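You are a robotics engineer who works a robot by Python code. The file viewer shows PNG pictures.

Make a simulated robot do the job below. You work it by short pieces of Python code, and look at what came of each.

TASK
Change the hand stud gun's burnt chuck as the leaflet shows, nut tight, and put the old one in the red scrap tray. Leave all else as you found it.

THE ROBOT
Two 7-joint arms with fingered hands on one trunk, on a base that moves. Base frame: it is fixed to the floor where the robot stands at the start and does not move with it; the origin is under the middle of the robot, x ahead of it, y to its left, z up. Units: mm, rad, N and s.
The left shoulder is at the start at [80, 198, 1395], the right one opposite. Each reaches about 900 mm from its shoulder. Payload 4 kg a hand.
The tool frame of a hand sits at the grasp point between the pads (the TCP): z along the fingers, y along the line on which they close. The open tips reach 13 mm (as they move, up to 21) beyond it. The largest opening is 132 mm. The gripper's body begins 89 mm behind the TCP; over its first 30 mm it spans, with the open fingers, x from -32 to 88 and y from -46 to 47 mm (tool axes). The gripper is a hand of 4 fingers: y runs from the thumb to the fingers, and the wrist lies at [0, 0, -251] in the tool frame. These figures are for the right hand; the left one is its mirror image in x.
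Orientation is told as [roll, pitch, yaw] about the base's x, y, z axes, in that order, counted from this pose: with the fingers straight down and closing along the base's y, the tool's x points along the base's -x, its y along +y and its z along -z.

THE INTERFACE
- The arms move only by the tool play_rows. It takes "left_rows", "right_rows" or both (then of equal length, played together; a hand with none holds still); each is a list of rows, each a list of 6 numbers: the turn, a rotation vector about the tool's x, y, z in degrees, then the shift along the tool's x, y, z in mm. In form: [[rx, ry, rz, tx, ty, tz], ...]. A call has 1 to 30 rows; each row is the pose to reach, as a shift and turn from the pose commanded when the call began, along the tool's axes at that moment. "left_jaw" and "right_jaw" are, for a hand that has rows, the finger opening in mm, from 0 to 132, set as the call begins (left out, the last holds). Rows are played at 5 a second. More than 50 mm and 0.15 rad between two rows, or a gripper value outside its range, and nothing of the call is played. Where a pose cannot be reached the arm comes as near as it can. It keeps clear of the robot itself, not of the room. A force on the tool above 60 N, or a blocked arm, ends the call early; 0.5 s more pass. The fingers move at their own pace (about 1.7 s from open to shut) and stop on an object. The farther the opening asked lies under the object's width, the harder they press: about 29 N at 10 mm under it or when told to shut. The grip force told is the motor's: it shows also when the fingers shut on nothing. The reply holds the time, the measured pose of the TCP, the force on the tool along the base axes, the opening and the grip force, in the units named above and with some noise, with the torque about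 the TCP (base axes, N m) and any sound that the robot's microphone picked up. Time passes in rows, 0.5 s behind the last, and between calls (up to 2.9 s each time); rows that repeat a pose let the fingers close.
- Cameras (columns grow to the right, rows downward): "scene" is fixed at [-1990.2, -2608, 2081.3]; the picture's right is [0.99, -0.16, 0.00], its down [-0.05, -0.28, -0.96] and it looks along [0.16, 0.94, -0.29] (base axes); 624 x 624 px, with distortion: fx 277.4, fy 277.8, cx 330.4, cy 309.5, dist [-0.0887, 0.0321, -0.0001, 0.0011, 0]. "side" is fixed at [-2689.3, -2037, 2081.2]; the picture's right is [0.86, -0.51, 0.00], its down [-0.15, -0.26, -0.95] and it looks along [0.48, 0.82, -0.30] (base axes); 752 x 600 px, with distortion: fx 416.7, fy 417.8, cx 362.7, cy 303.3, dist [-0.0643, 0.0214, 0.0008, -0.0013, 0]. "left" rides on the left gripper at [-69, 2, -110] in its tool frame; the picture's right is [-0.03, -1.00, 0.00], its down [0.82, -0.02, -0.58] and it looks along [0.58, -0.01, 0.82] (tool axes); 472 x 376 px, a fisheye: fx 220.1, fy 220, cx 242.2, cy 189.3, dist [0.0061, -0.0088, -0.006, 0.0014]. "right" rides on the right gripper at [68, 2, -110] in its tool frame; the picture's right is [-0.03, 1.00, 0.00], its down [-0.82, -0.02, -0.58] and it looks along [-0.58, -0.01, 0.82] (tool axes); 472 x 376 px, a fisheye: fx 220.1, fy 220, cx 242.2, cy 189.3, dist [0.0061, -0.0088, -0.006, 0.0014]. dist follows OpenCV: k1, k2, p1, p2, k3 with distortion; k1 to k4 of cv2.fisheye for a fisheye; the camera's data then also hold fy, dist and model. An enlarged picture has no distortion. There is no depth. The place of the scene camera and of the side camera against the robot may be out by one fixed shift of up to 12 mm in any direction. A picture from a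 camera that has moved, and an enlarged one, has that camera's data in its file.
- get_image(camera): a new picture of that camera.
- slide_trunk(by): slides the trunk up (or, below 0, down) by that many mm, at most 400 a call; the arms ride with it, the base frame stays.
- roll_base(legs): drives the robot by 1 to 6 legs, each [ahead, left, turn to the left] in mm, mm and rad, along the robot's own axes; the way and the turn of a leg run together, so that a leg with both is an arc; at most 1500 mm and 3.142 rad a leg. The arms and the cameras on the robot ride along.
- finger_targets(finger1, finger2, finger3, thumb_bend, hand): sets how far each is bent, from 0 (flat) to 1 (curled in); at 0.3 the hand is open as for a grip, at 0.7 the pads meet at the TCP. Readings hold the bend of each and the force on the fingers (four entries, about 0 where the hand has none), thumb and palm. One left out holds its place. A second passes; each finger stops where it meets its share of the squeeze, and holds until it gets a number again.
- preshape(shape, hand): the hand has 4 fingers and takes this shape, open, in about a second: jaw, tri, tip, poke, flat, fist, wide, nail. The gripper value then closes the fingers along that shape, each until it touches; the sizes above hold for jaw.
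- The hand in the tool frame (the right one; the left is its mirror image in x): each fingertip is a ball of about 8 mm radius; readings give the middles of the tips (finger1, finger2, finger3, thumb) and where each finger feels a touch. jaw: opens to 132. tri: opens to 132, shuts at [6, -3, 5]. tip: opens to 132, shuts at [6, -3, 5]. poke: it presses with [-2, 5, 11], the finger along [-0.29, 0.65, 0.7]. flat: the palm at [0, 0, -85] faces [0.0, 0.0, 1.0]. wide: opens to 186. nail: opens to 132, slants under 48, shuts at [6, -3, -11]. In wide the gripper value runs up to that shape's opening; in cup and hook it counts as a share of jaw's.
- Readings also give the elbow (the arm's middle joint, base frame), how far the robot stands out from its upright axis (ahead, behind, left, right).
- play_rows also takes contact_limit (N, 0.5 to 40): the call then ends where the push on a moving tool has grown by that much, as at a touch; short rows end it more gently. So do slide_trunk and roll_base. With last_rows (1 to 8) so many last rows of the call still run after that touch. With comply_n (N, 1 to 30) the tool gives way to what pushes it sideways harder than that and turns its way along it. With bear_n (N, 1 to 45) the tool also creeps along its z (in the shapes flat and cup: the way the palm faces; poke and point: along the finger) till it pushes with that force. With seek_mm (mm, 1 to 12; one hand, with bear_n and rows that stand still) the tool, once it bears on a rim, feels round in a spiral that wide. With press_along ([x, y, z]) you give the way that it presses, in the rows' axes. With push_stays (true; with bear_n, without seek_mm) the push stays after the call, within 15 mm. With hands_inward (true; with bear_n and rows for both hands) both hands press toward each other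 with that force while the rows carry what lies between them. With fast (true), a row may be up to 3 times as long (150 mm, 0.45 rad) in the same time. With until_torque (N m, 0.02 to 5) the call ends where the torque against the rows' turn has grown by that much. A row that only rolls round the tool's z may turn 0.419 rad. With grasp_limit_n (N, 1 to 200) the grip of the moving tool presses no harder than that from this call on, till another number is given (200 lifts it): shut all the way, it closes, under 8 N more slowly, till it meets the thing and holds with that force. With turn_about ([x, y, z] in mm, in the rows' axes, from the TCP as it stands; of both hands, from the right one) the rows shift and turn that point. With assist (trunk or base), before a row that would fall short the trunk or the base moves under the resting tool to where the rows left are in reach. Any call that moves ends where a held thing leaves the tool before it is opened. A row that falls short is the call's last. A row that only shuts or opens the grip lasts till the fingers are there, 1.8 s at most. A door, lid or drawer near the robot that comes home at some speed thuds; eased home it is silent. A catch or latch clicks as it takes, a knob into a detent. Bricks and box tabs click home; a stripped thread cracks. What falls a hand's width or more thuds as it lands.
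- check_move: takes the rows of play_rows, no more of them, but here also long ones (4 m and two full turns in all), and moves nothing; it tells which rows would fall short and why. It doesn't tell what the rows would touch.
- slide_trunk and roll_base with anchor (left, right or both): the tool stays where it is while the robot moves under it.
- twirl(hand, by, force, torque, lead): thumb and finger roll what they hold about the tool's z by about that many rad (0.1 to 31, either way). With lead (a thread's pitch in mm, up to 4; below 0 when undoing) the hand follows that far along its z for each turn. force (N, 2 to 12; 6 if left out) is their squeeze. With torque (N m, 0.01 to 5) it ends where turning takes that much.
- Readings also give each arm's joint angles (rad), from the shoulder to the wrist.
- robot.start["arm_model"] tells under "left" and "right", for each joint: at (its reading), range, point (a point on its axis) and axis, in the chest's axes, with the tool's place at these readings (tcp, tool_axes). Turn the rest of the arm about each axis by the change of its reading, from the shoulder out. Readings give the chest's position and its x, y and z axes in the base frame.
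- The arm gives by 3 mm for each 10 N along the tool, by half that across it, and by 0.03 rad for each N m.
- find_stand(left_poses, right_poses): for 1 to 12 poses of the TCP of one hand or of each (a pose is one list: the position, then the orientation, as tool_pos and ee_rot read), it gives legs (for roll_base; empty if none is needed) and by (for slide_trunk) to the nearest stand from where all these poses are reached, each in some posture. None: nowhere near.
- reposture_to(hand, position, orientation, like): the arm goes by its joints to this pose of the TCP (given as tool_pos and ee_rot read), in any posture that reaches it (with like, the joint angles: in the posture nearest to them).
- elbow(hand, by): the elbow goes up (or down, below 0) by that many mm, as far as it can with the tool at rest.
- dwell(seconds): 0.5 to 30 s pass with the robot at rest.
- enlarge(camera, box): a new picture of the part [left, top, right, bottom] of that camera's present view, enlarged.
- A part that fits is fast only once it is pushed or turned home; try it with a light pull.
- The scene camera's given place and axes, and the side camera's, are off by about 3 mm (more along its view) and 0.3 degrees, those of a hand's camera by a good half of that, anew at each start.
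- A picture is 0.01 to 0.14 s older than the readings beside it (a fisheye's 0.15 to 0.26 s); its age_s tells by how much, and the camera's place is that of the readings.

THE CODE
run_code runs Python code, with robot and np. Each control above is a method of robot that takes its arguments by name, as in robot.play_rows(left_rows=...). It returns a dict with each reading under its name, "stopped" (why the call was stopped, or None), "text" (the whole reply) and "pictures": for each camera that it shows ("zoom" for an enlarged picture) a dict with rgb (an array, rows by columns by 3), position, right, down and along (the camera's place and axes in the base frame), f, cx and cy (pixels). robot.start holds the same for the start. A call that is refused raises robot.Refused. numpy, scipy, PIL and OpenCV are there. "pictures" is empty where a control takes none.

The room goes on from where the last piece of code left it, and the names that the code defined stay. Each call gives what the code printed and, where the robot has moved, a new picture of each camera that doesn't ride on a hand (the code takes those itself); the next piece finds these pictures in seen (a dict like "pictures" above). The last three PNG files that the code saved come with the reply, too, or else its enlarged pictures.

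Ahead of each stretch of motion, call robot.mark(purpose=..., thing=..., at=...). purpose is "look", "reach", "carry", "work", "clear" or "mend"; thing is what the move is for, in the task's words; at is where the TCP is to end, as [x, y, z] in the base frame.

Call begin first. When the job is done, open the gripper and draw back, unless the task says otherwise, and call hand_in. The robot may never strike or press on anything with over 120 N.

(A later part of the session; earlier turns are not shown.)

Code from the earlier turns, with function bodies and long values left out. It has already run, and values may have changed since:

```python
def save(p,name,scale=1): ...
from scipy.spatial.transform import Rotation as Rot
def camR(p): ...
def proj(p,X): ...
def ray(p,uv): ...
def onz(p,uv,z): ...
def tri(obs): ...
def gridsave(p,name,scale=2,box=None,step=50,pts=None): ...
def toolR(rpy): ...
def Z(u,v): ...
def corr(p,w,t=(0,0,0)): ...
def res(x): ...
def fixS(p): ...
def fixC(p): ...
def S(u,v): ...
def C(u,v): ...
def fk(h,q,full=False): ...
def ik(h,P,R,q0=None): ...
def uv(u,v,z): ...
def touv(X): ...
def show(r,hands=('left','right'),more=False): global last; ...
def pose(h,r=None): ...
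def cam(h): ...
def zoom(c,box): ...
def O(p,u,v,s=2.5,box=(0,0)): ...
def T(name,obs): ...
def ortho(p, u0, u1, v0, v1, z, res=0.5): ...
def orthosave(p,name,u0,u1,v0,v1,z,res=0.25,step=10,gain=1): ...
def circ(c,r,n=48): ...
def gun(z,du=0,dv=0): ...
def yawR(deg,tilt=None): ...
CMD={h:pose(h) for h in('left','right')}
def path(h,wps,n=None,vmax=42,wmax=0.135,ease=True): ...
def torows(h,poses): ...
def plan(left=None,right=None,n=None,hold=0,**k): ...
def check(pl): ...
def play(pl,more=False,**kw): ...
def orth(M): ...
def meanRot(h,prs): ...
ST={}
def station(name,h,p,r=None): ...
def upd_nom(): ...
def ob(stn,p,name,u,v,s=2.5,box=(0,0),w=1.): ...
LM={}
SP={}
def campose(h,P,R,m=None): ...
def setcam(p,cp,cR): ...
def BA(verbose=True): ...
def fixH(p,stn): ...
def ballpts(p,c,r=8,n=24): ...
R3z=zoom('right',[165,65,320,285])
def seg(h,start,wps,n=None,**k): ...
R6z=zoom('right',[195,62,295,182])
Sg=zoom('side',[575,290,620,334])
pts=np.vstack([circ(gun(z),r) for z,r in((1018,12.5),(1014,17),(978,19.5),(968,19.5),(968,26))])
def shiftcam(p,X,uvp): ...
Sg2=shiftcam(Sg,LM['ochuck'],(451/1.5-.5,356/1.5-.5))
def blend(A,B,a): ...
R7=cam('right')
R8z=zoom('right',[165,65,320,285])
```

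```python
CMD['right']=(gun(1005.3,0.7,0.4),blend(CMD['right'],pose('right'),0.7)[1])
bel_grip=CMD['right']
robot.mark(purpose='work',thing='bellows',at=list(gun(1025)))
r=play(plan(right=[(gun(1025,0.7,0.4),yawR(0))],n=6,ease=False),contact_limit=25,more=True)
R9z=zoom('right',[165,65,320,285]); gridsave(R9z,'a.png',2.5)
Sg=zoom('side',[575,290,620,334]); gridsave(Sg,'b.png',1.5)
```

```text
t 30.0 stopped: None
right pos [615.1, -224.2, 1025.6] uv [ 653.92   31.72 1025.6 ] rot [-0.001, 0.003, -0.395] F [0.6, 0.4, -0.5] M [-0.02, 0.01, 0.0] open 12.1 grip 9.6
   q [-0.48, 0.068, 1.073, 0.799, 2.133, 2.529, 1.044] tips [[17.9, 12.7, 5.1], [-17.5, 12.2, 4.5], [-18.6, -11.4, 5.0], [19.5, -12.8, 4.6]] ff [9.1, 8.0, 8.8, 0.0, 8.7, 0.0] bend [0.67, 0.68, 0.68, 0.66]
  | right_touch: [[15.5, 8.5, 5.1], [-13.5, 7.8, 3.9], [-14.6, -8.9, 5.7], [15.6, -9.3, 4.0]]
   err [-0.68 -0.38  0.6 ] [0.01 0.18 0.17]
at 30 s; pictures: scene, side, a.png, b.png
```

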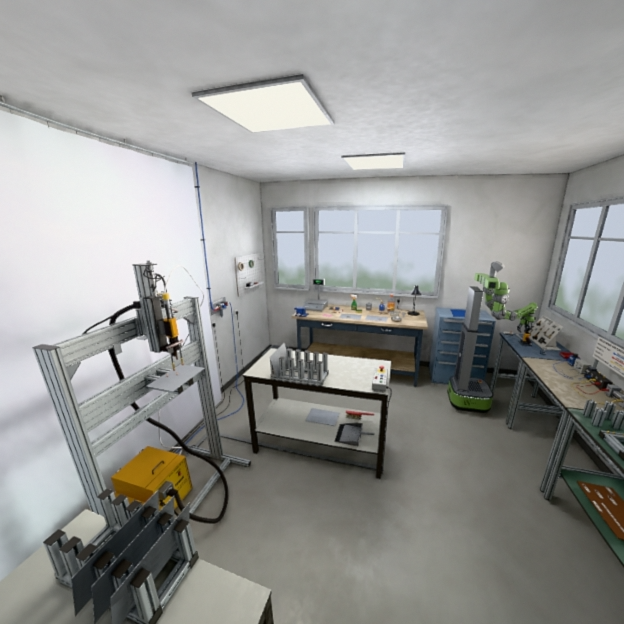

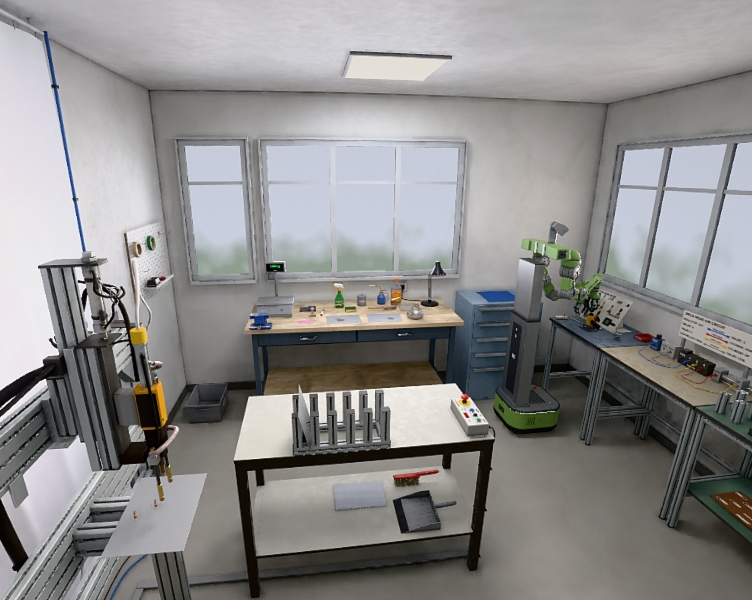

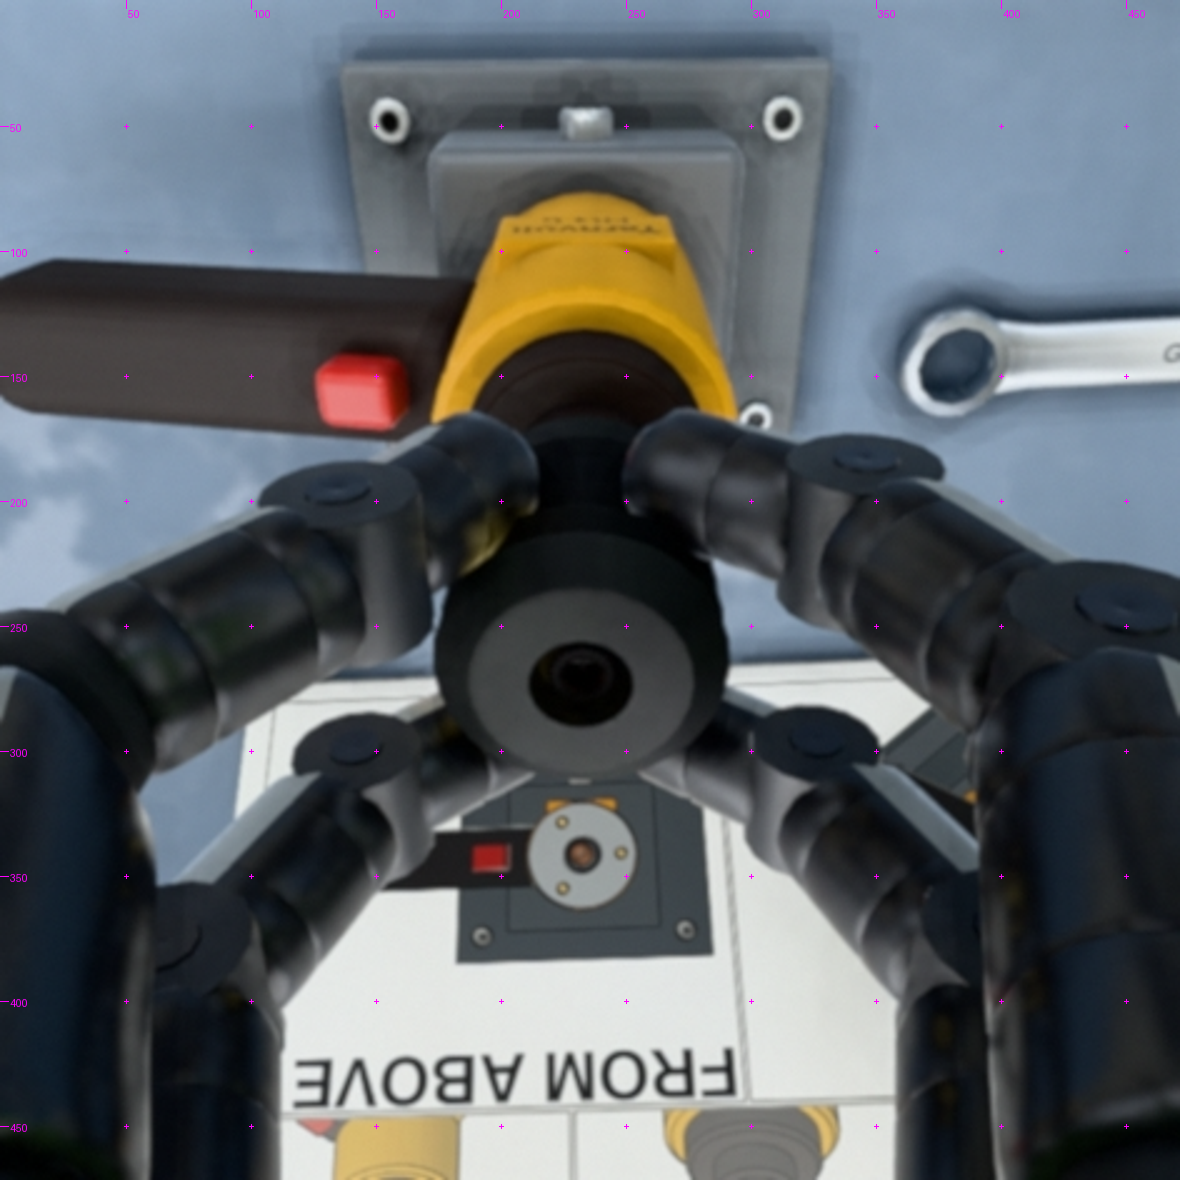

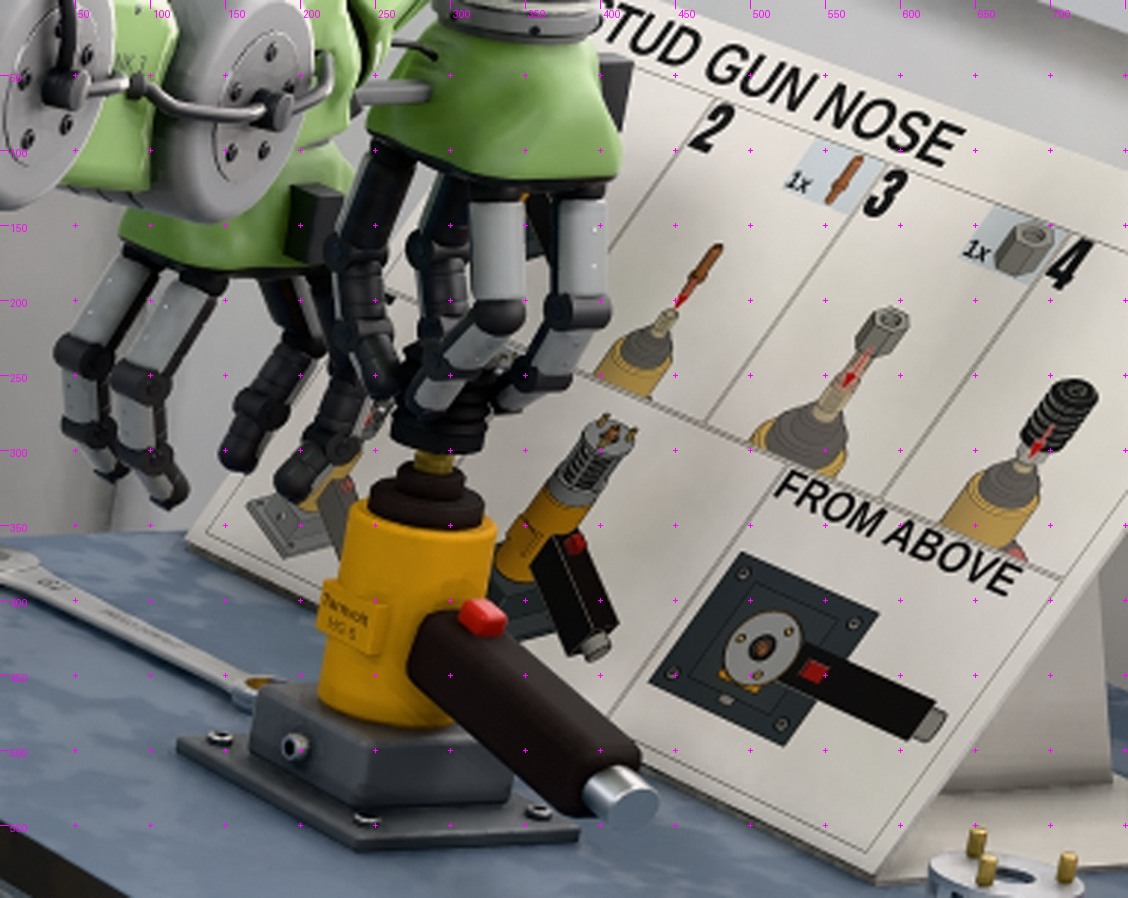

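```python
La_=fixH(zoom('left',[120,0,365,215]),'L2')
orthosave(La_,'a.png',630,720,110,350,847.5,0.2,10)
```

```text
at 30 s; pictures: a.png
```

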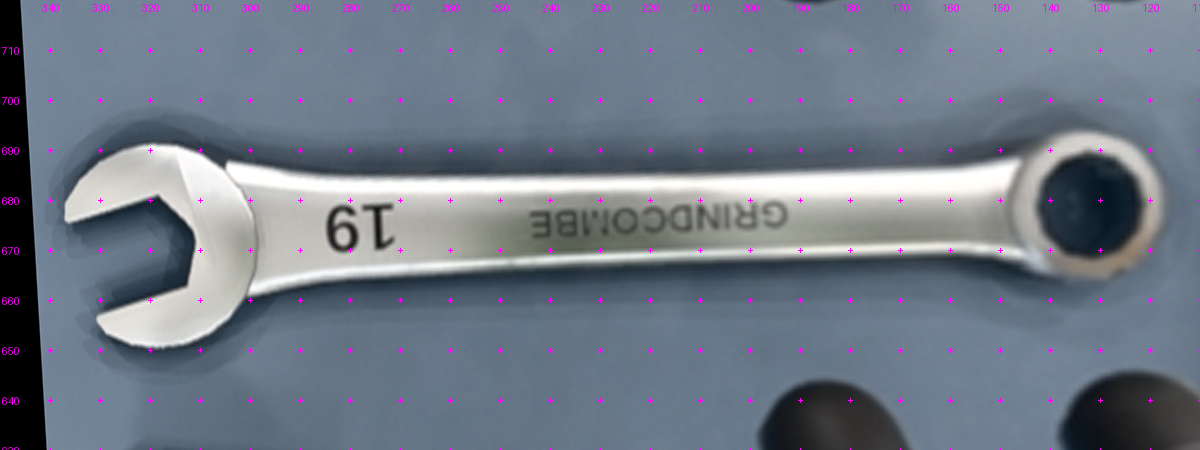

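```python
BEL=np.array([640.,-232.]); SPG=np.array([676.5,210.]); SPY=91.6
robot.mark(purpose='carry',thing='bellows',at=list(uv(*BEL,869)))
up=[(gun(z,0.7,0.4),yawR(0)) for z in (1034,1050,1065,1074)]
ps=up+seg('right',up[-1],[(uv(654,2,1078),yawR(0)),(uv(645,-195,1010),yawR(0)),(uv(*BEL,930),yawR(0)),(uv(*BEL,878),yawR(0))],vmax=38)
pl={'right':ps,'left':path('left',[(uv(*SPG,890),yawR(SPY)),(uv(*SPG,863),yawR(SPY))],len(ps))}
check(pl)
r=play(pl,left_jaw=32)
r=play(plan(right=[(uv(*BEL,864),yawR(0))],n=7,ease=False),contact_limit=2.5,more=True)
R10z=zoom('right',[165,65,320,285]); gridsave(R10z,'a.png',2.5)
L3=cam('left'); station('L3','left',L3); L3z=zoom('left',[150,0,335,215]); gridsave(L3z,'b.png',2.5)
```

```text
17 rows: every row is in reach
left fingertips at the last pose, as now bent (base frame): [[684.0, -40.0, 859.0], [671.0, -73.0, 859.0], [727.0, -95.0, 859.0], [740.0, -61.0, 859.0]]
right fingertips at the last pose, as now bent (base frame): [[489.0, -443.0, 872.0], [522.0, -458.0, 873.0], [513.0, -480.0, 872.0], [478.0, -467.0, 872.0]]
t 34.5 stopped: None
right pos [501.9, -463.3, 877.1] uv [ 642.23 -232.56  877.1 ] rot [-0.001, 0.003, -0.395] F [-0.4, 0.5, -1.1] M [-0.04, -0.01, -0.02] open 11.8 grip 9.8
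left pos [704.7, -68.1, 865.0] uv [676.01 210.35 865.  ] rot [0.005, 0.001, 1.204] F [0.0, -0.1, 0.3] M [0.01, 0.04, 0.0] open 31.5 grip 0.1
  | right_touch: [[15.2, 9.1, 4.9], [-14.0, 6.9, 4.2], [-13.8, -8.6, 4.3], [14.7, -9.2, 4.1]]
   err [ 2.23 -0.56 -0.9 ] [0.01 0.18 0.17]
   err [-0.49  0.35  2.  ] [0.05 0.29 0.19]
t 36.4 stopped: stopped in row 7 (right hand): the force on the tool changed by as much as was asked; the commanded pose now lies on the row's line, as far along as the tool got
right pos [501.5, -462.3, 869.0] uv [ 641.48 -231.8   869.  ] rot [-0.001, 0.003, -0.395] F [0.5, 0.0, 0.3] M [-0.02, -0.02, -0.05] open 11.5 grip 12.4
   q [0.106, -0.222, 0.991, 0.843, 2.494, 1.97, 0.819] tips [[17.9, 12.7, 5.1], [-17.4, 10.1, 4.3], [-17.9, -9.3, 4.0], [18.8, -12.4, 4.4]] ff [14.5, 11.4, 13.0, 0.0, 13.9, 0.0] bend [0.67, 0.69, 0.69, 0.66]
  | right_touch: [[15.0, 8.5, 5.1], [-13.9, 8.0, 3.8], [-13.2, -9.0, 4.6], [14.6, -9.1, 2.8]]
at 36 s; pictures: scene, side, a.png, b.png
```

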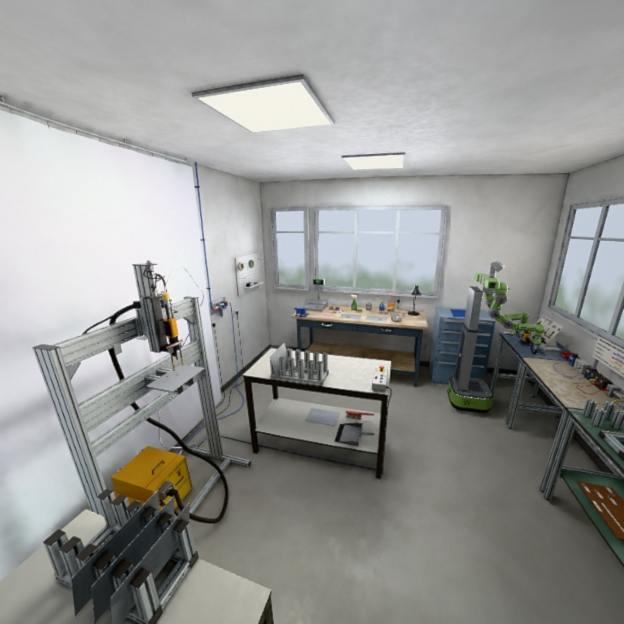

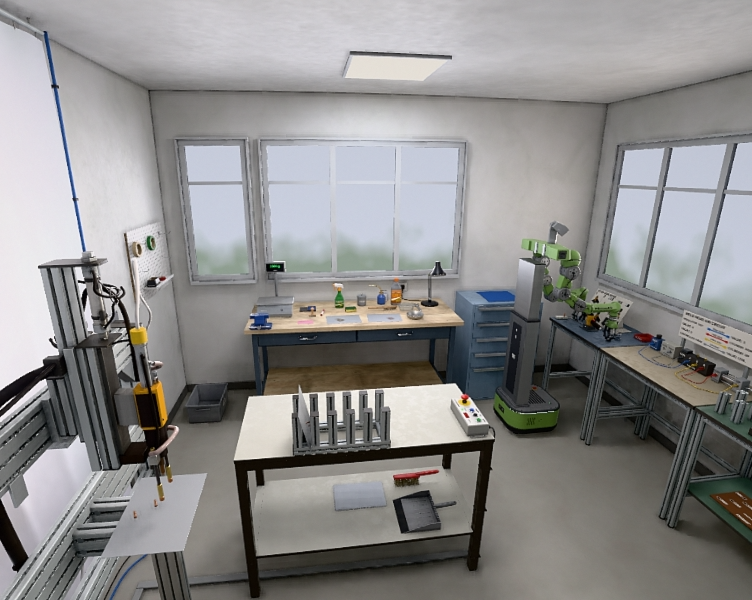

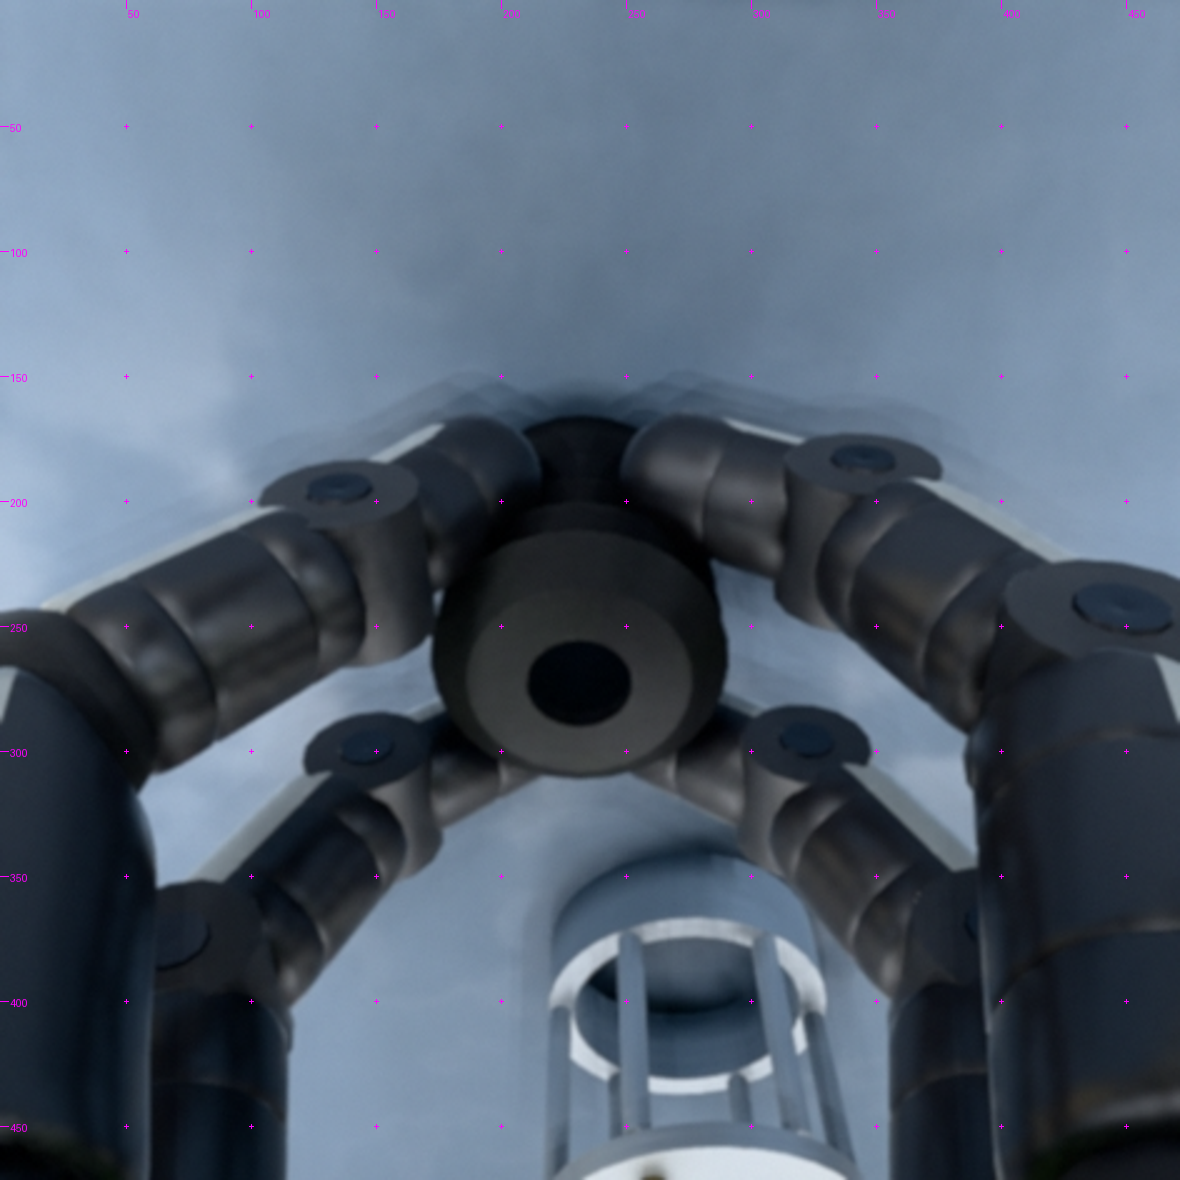

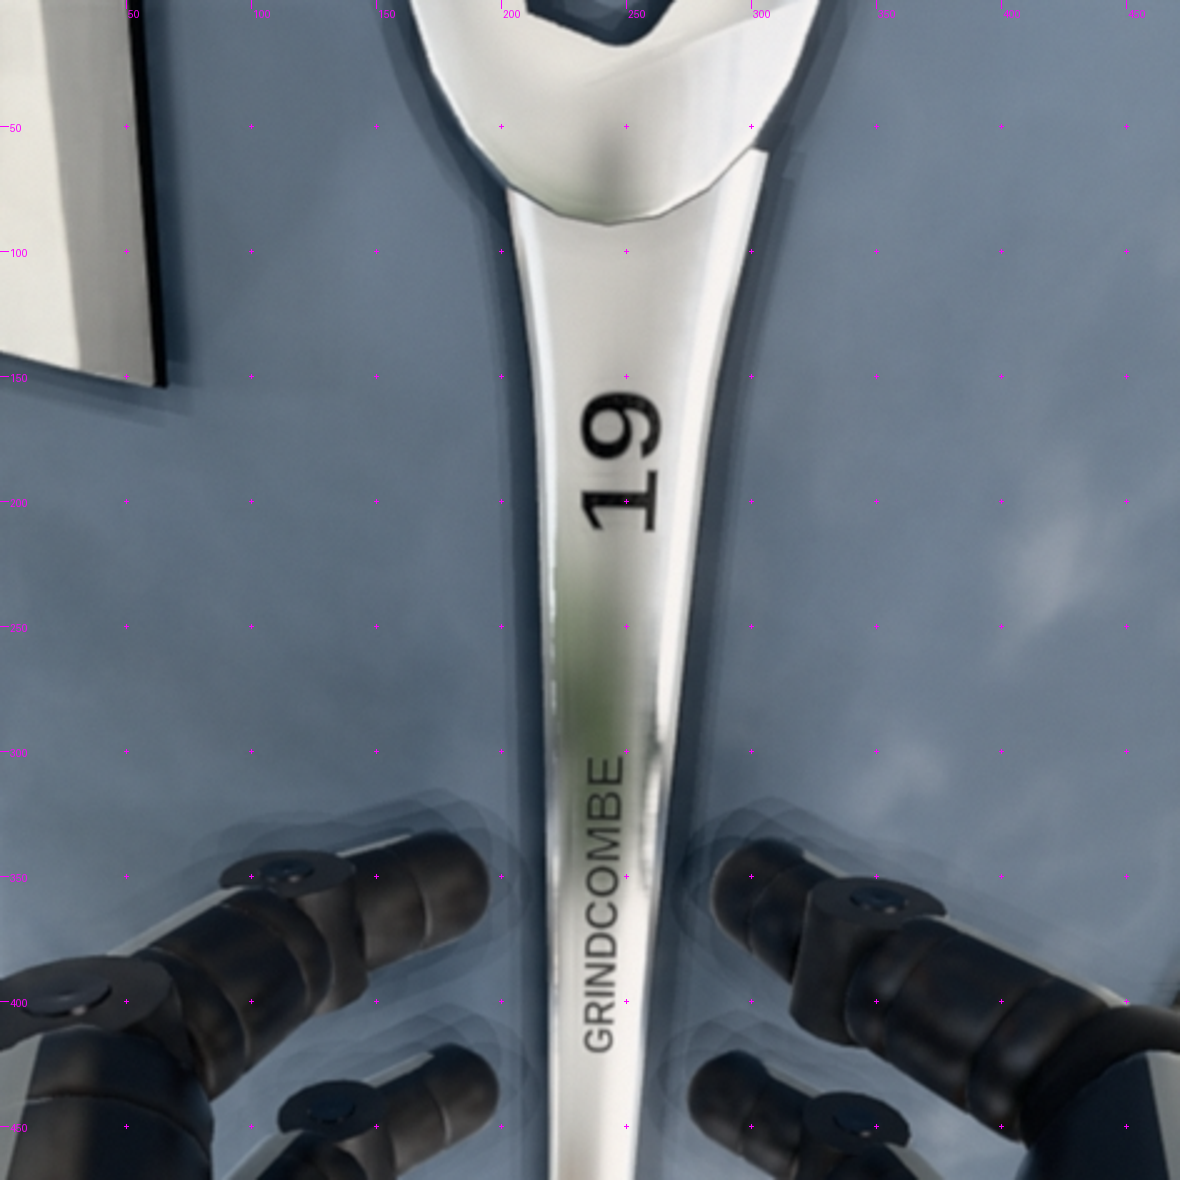

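```python
BEL=np.array([641.6,-232.0]); CMD['right']=(uv(*BEL,868.8),pose('right')[1]); bel_set=CMD['right']
robot.mark(purpose='clear',thing='bellows',at=list(uv(660,-225,1000)))
ps=[(uv(*BEL,z),yawR(0)) for z in (868.8,868.8,870,880,905,935)]+[(uv(648,-230,965),yawR(0)),(uv(657,-226,990),yawR(0)),(uv(660,-225,1000),yawR(0))]
r=play({'right':ps},right_jaw=50,grasp_limit_n=200)
robot.mark(purpose='reach',thing='spanner',at=list(uv(*SPG,853)))
CMD['left']=(uv(676.2,210.2,864.2),blend(CMD['left'],pose('left'),0.6)[1])
r=play(plan(left=[(uv(*SPG,848),yawR(SPY))],n=8,ease=False),contact_limit=2.5,more=True)
R11=cam('right'); station('R11','right',R11); gridsave(R11,'a.png',2)
L4z=zoom('left',[170,100,315,225]); gridsave(L4z,'b.png',2.5)
```

```text
t 38.7 stopped: None
right pos [519.9, -462.6, 1000.6] uv [ 658.56 -224.94 1000.6 ] rot [-0.001, -0.007, -0.404] F [0.6, -0.6, -0.2] M [0.0, -0.02, -0.01] open 51.4 grip 0.1
   err [-1.44  0.06  0.6 ] [-0.21 -0.35 -0.34]
t 40.6 stopped: stopped in row 7 (left hand): the force on the tool changed by as much as was asked; the commanded pose now lies on the row's line, as far along as the tool got
left pos [705.8, -67.8, 854.6] uv [676.91 211.05 854.6 ] rot [0.004, 0.002, 1.204] F [0.7, -0.3, 0.8] M [0.0, 0.03, -0.02] open 31.7 grip 0.2
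   q [0.009, 0.307, 0.026, 1.388, 2.403, 2.14, -0.723] tips [[-18.4, 23.6, 5.6], [18.2, 24.1, 5.4], [17.9, -23.5, 5.6], [-18.3, -23.2, 5.2]] ff [0.5, 0.1, 0.2, 0.1, 0.4, 0.1] bend [0.61, 0.61, 0.61, 0.6]
  | left_touch: [[-20.0, 22.6, 14.6], -, -, [-20.4, -25.8, 14.0]]
at 41 s; pictures: scene, side, a.png, b.png
```

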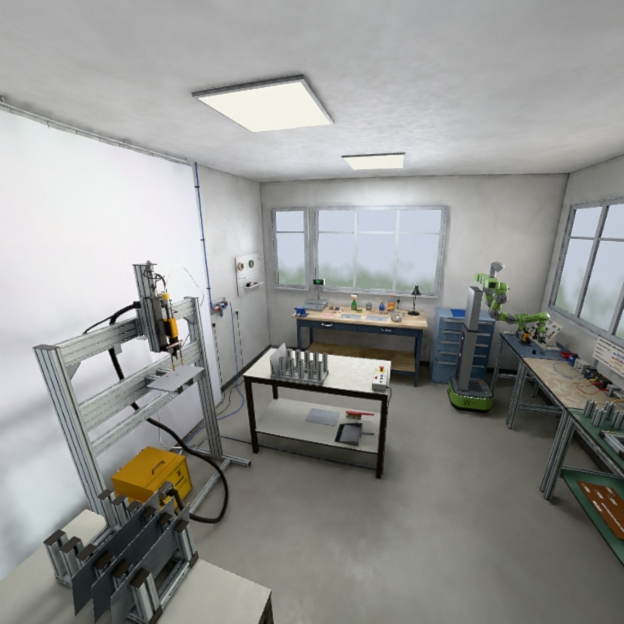

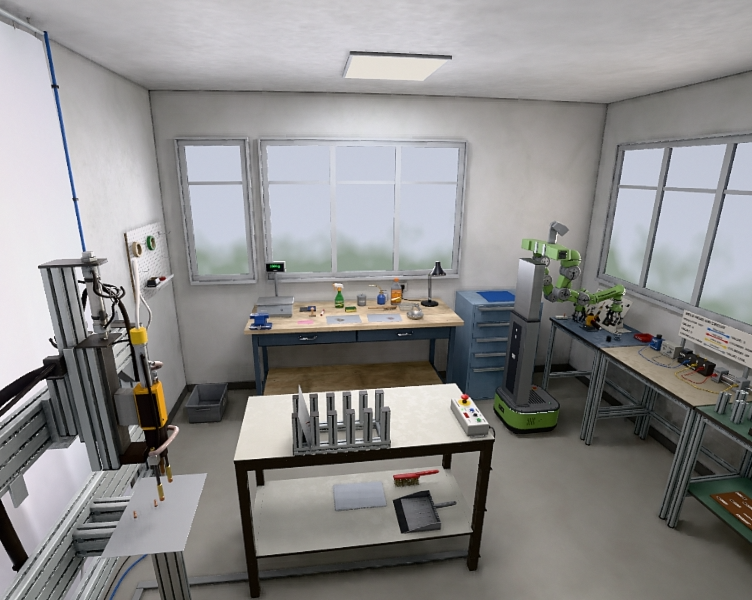

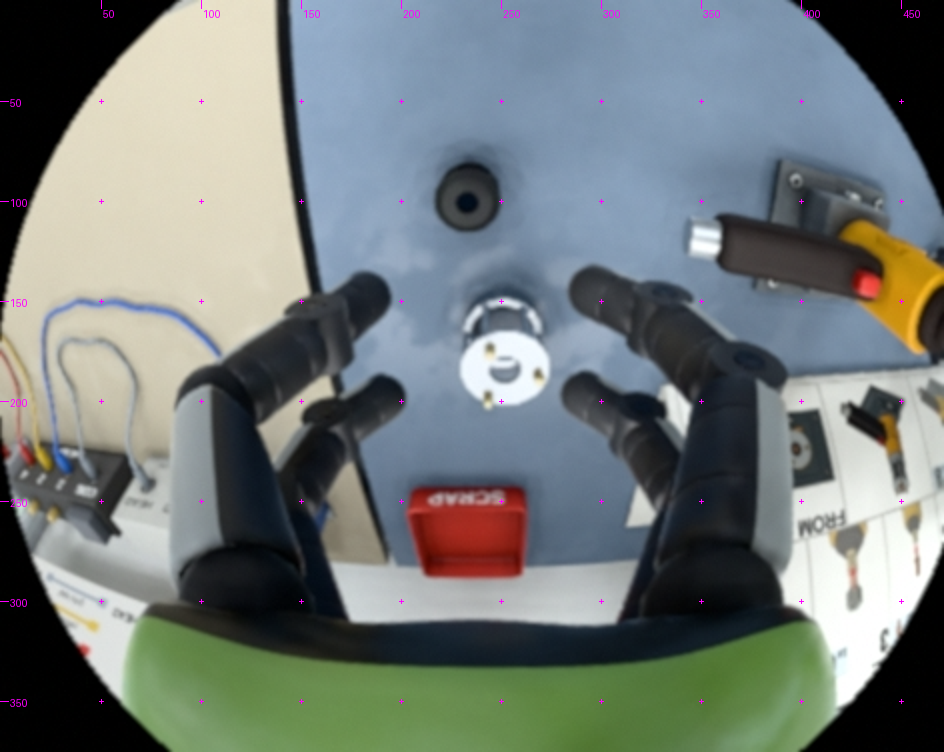

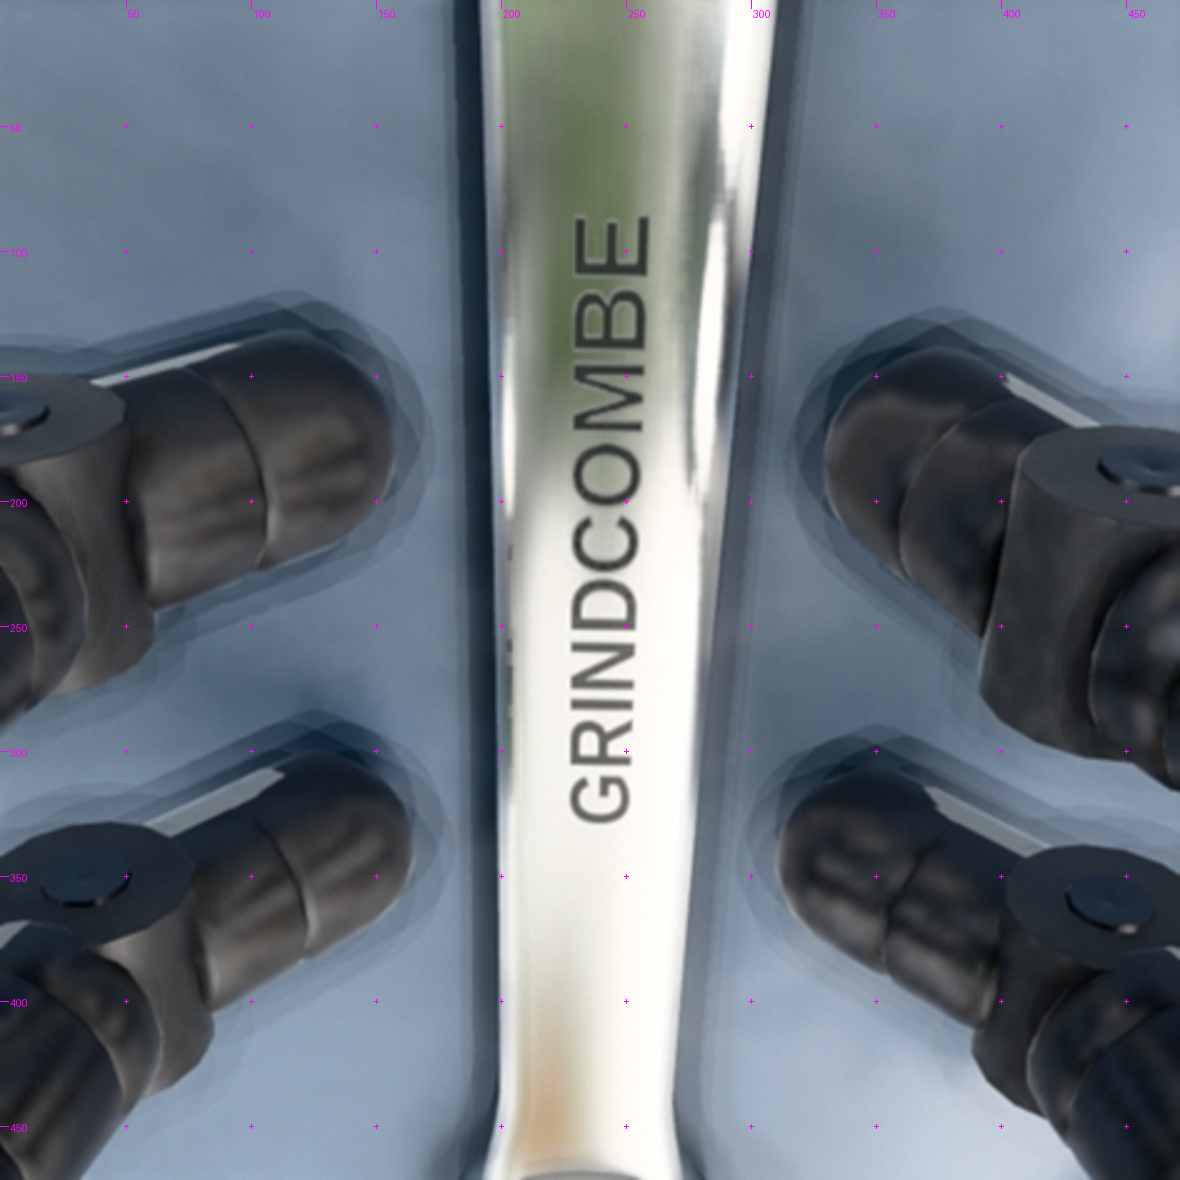

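```python
robot.mark(purpose='reach',thing='spanner',at=list(uv(*SPG,854)))
CMD['left']=(uv(676.5,210.4,854.3),CMD['left'][1]); sp_grip=CMD['left']
r=play({'left':[CMD['left']]*6},left_jaw=0,bear_n=4,more=True)
L5z=zoom('left',[170,100,315,225]); gridsave(L5z,'a.png',2.5)
Sg=zoom('side',[548,300,595,338]); gridsave(Sg,'b.png',1.5)
```

```text
t 42.7 stopped: None
left pos [704.5, -68.2, 856.4] uv [675.87 210.18 856.4 ] rot [0.002, 0.004, 1.206] F [-2.4, 0.2, 8.6] M [-0.02, 0.02, 0.02] open 12.4 grip 8.2
   q [0.009, 0.307, 0.03, 1.389, 2.402, 2.145, -0.724] tips [[-18.2, 11.5, 4.4], [17.2, 9.9, 2.8], [17.9, -12.1, 3.2], [-18.6, -9.1, 3.7]] ff [4.5, 5.3, 4.3, 0.0, 3.8, 0.1] bend [0.69, 0.69, 0.69, 0.67]
  | left_touch: [[-20.2, 7.8, 12.5], [18.0, 7.1, 11.1], [16.2, -9.2, 10.9], [-18.7, -7.8, 10.4]]
at 43 s; pictures: scene, side, a.png, b.png
```

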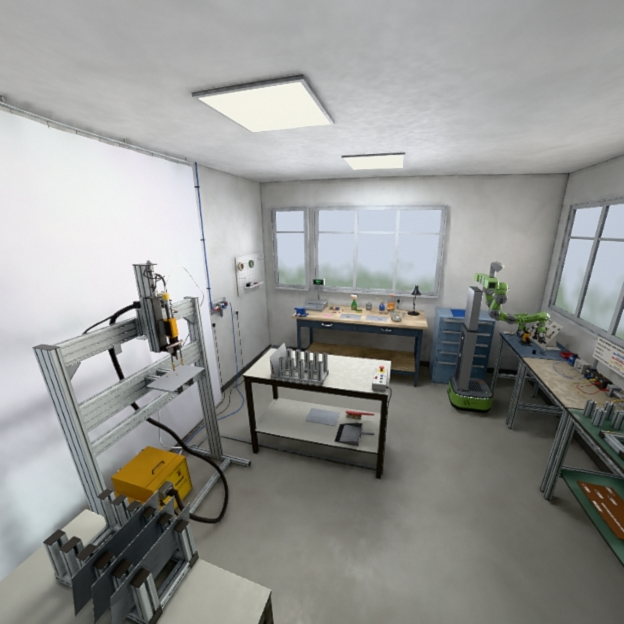

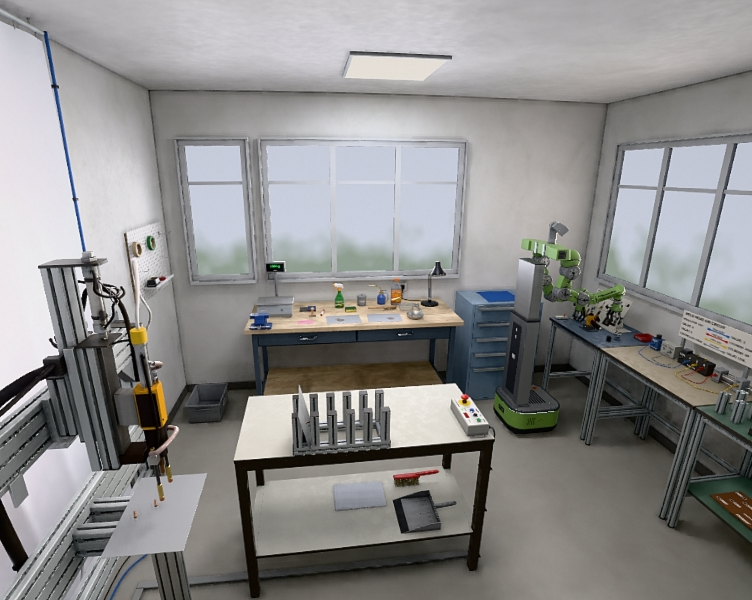

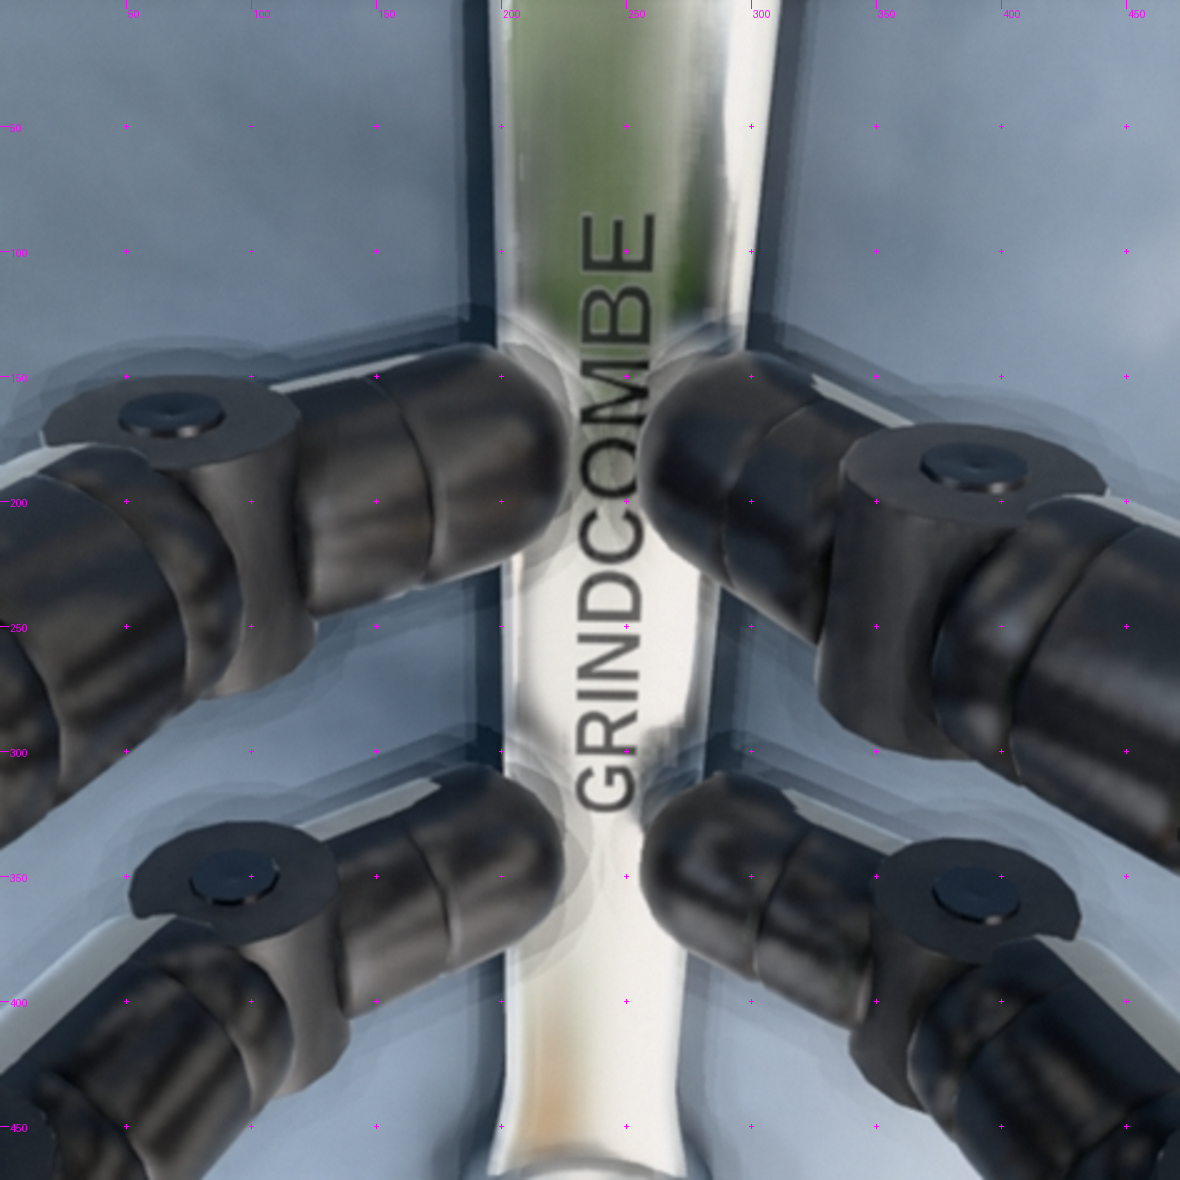

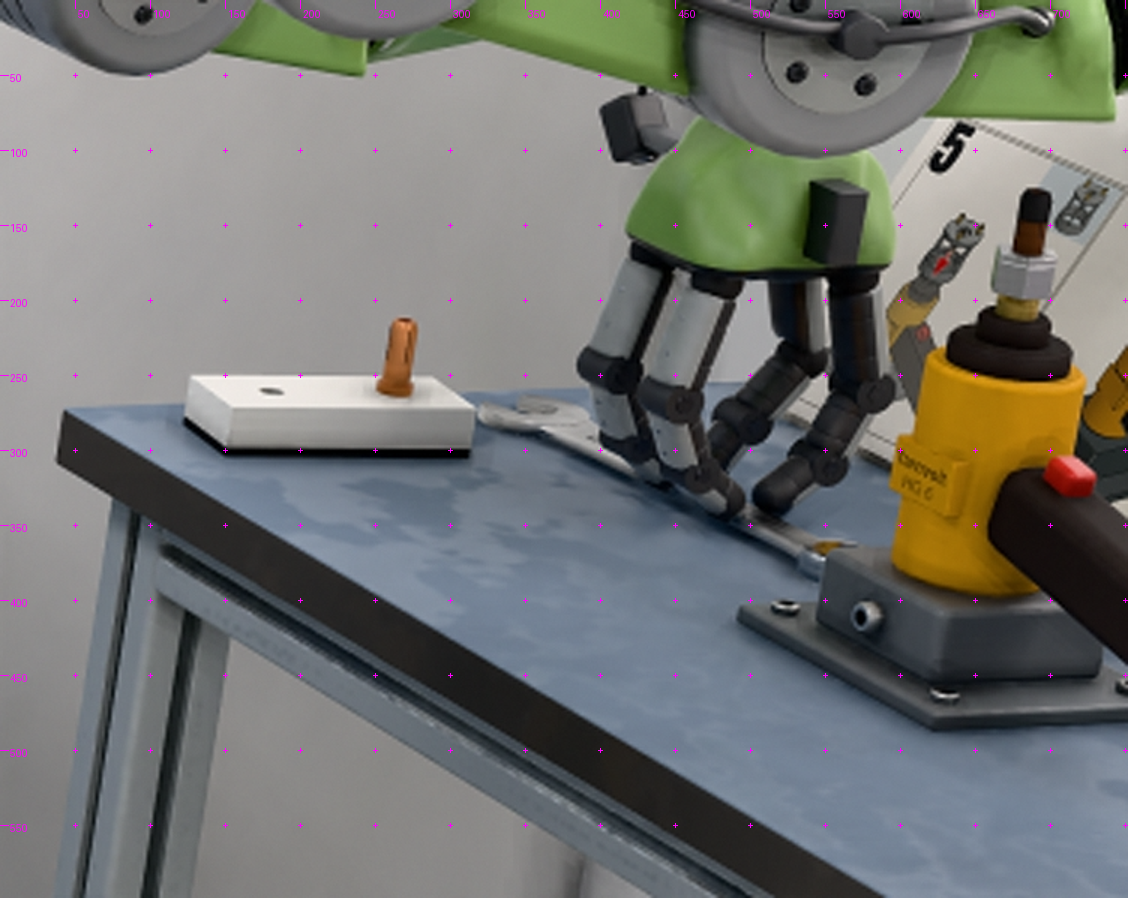

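```python
robot.mark(purpose='mend',thing='spanner',at=list(uv(*SPG,866)))
CMD['left']=(uv(676.2,210.2,854.5),sp_grip[1])
r=play(plan(left=[(uv(*SPG,866),yawR(SPY))],n=3),left_jaw=34)
r=robot.preshape(shape='nail',hand='left'); show(r,('left',),True)
robot.mark(purpose='reach',thing='spanner',at=list(uv(*SPG,850)))
r=play(plan(left=[(uv(*SPG,862),yawR(SPY))],n=1),left_jaw=29,more=True)
L6z=zoom('left',[150,100,335,255]); gridsave(L6z,'a.png',2.5)
Sg=zoom('side',[548,300,595,338]); gridsave(Sg,'b.png',1.5)
```

```text
t 43.8 stopped: None
left pos [704.0, -69.4, 865.0] uv [675.87 208.88 865.  ] rot [-0.001, 0.0, 1.193] F [-0.1, -0.4, 0.4] M [-0.03, -0.02, 0.0] open 35.1 grip 0.0
   err [-0.63 -1.12 -1.  ] [-0.02 -0.05 -0.44]
t 44.7 stopped: None
left pos [704.3, -69.4, 864.8] uv [676.15 208.99 864.8 ] rot [-0.001, 0.0, 1.194] F [0.4, 0.3, 0.5] M [0.02, 0.03, 0.02] open 124.6 grip 0.0
   q [0.005, 0.295, 0.047, 1.412, 2.377, 2.182, -0.752] tips [[-17.9, 72.9, 5.8], [18.0, 73.1, 5.4], [18.0, -72.9, 5.4], [-17.6, -72.8, 6.4]] ff [0.0, 0.0, 0.0, 0.0, 0.1, 0.0] bend [0.31, 0.31, 0.3, 0.32]
t 45.5 stopped: None
left pos [705.1, -67.4, 859.6] uv [676.11 211.15 859.6 ] rot [-0.001, 0.0, 1.194] F [0.0, -0.2, 0.1] M [-0.01, -0.01, 0.01] open 110.4 grip 0.0
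   q [0.007, 0.297, 0.038, 1.403, 2.389, 2.159, -0.74] tips [[-18.1, 57.8, 4.8], [18.4, 58.8, 5.4], [17.9, -60.0, 6.7], [-18.6, -58.9, 4.3]] ff [0.2, 0.0, 0.0, 0.0, 0.0, 0.0] bend [0.39, 0.39, 0.39, 0.36]
   err [-0.39  1.15 -2.4 ] [-0.02 -0.05 -0.39]
at 46 s; pictures: scene, side, a.png, b.png
```

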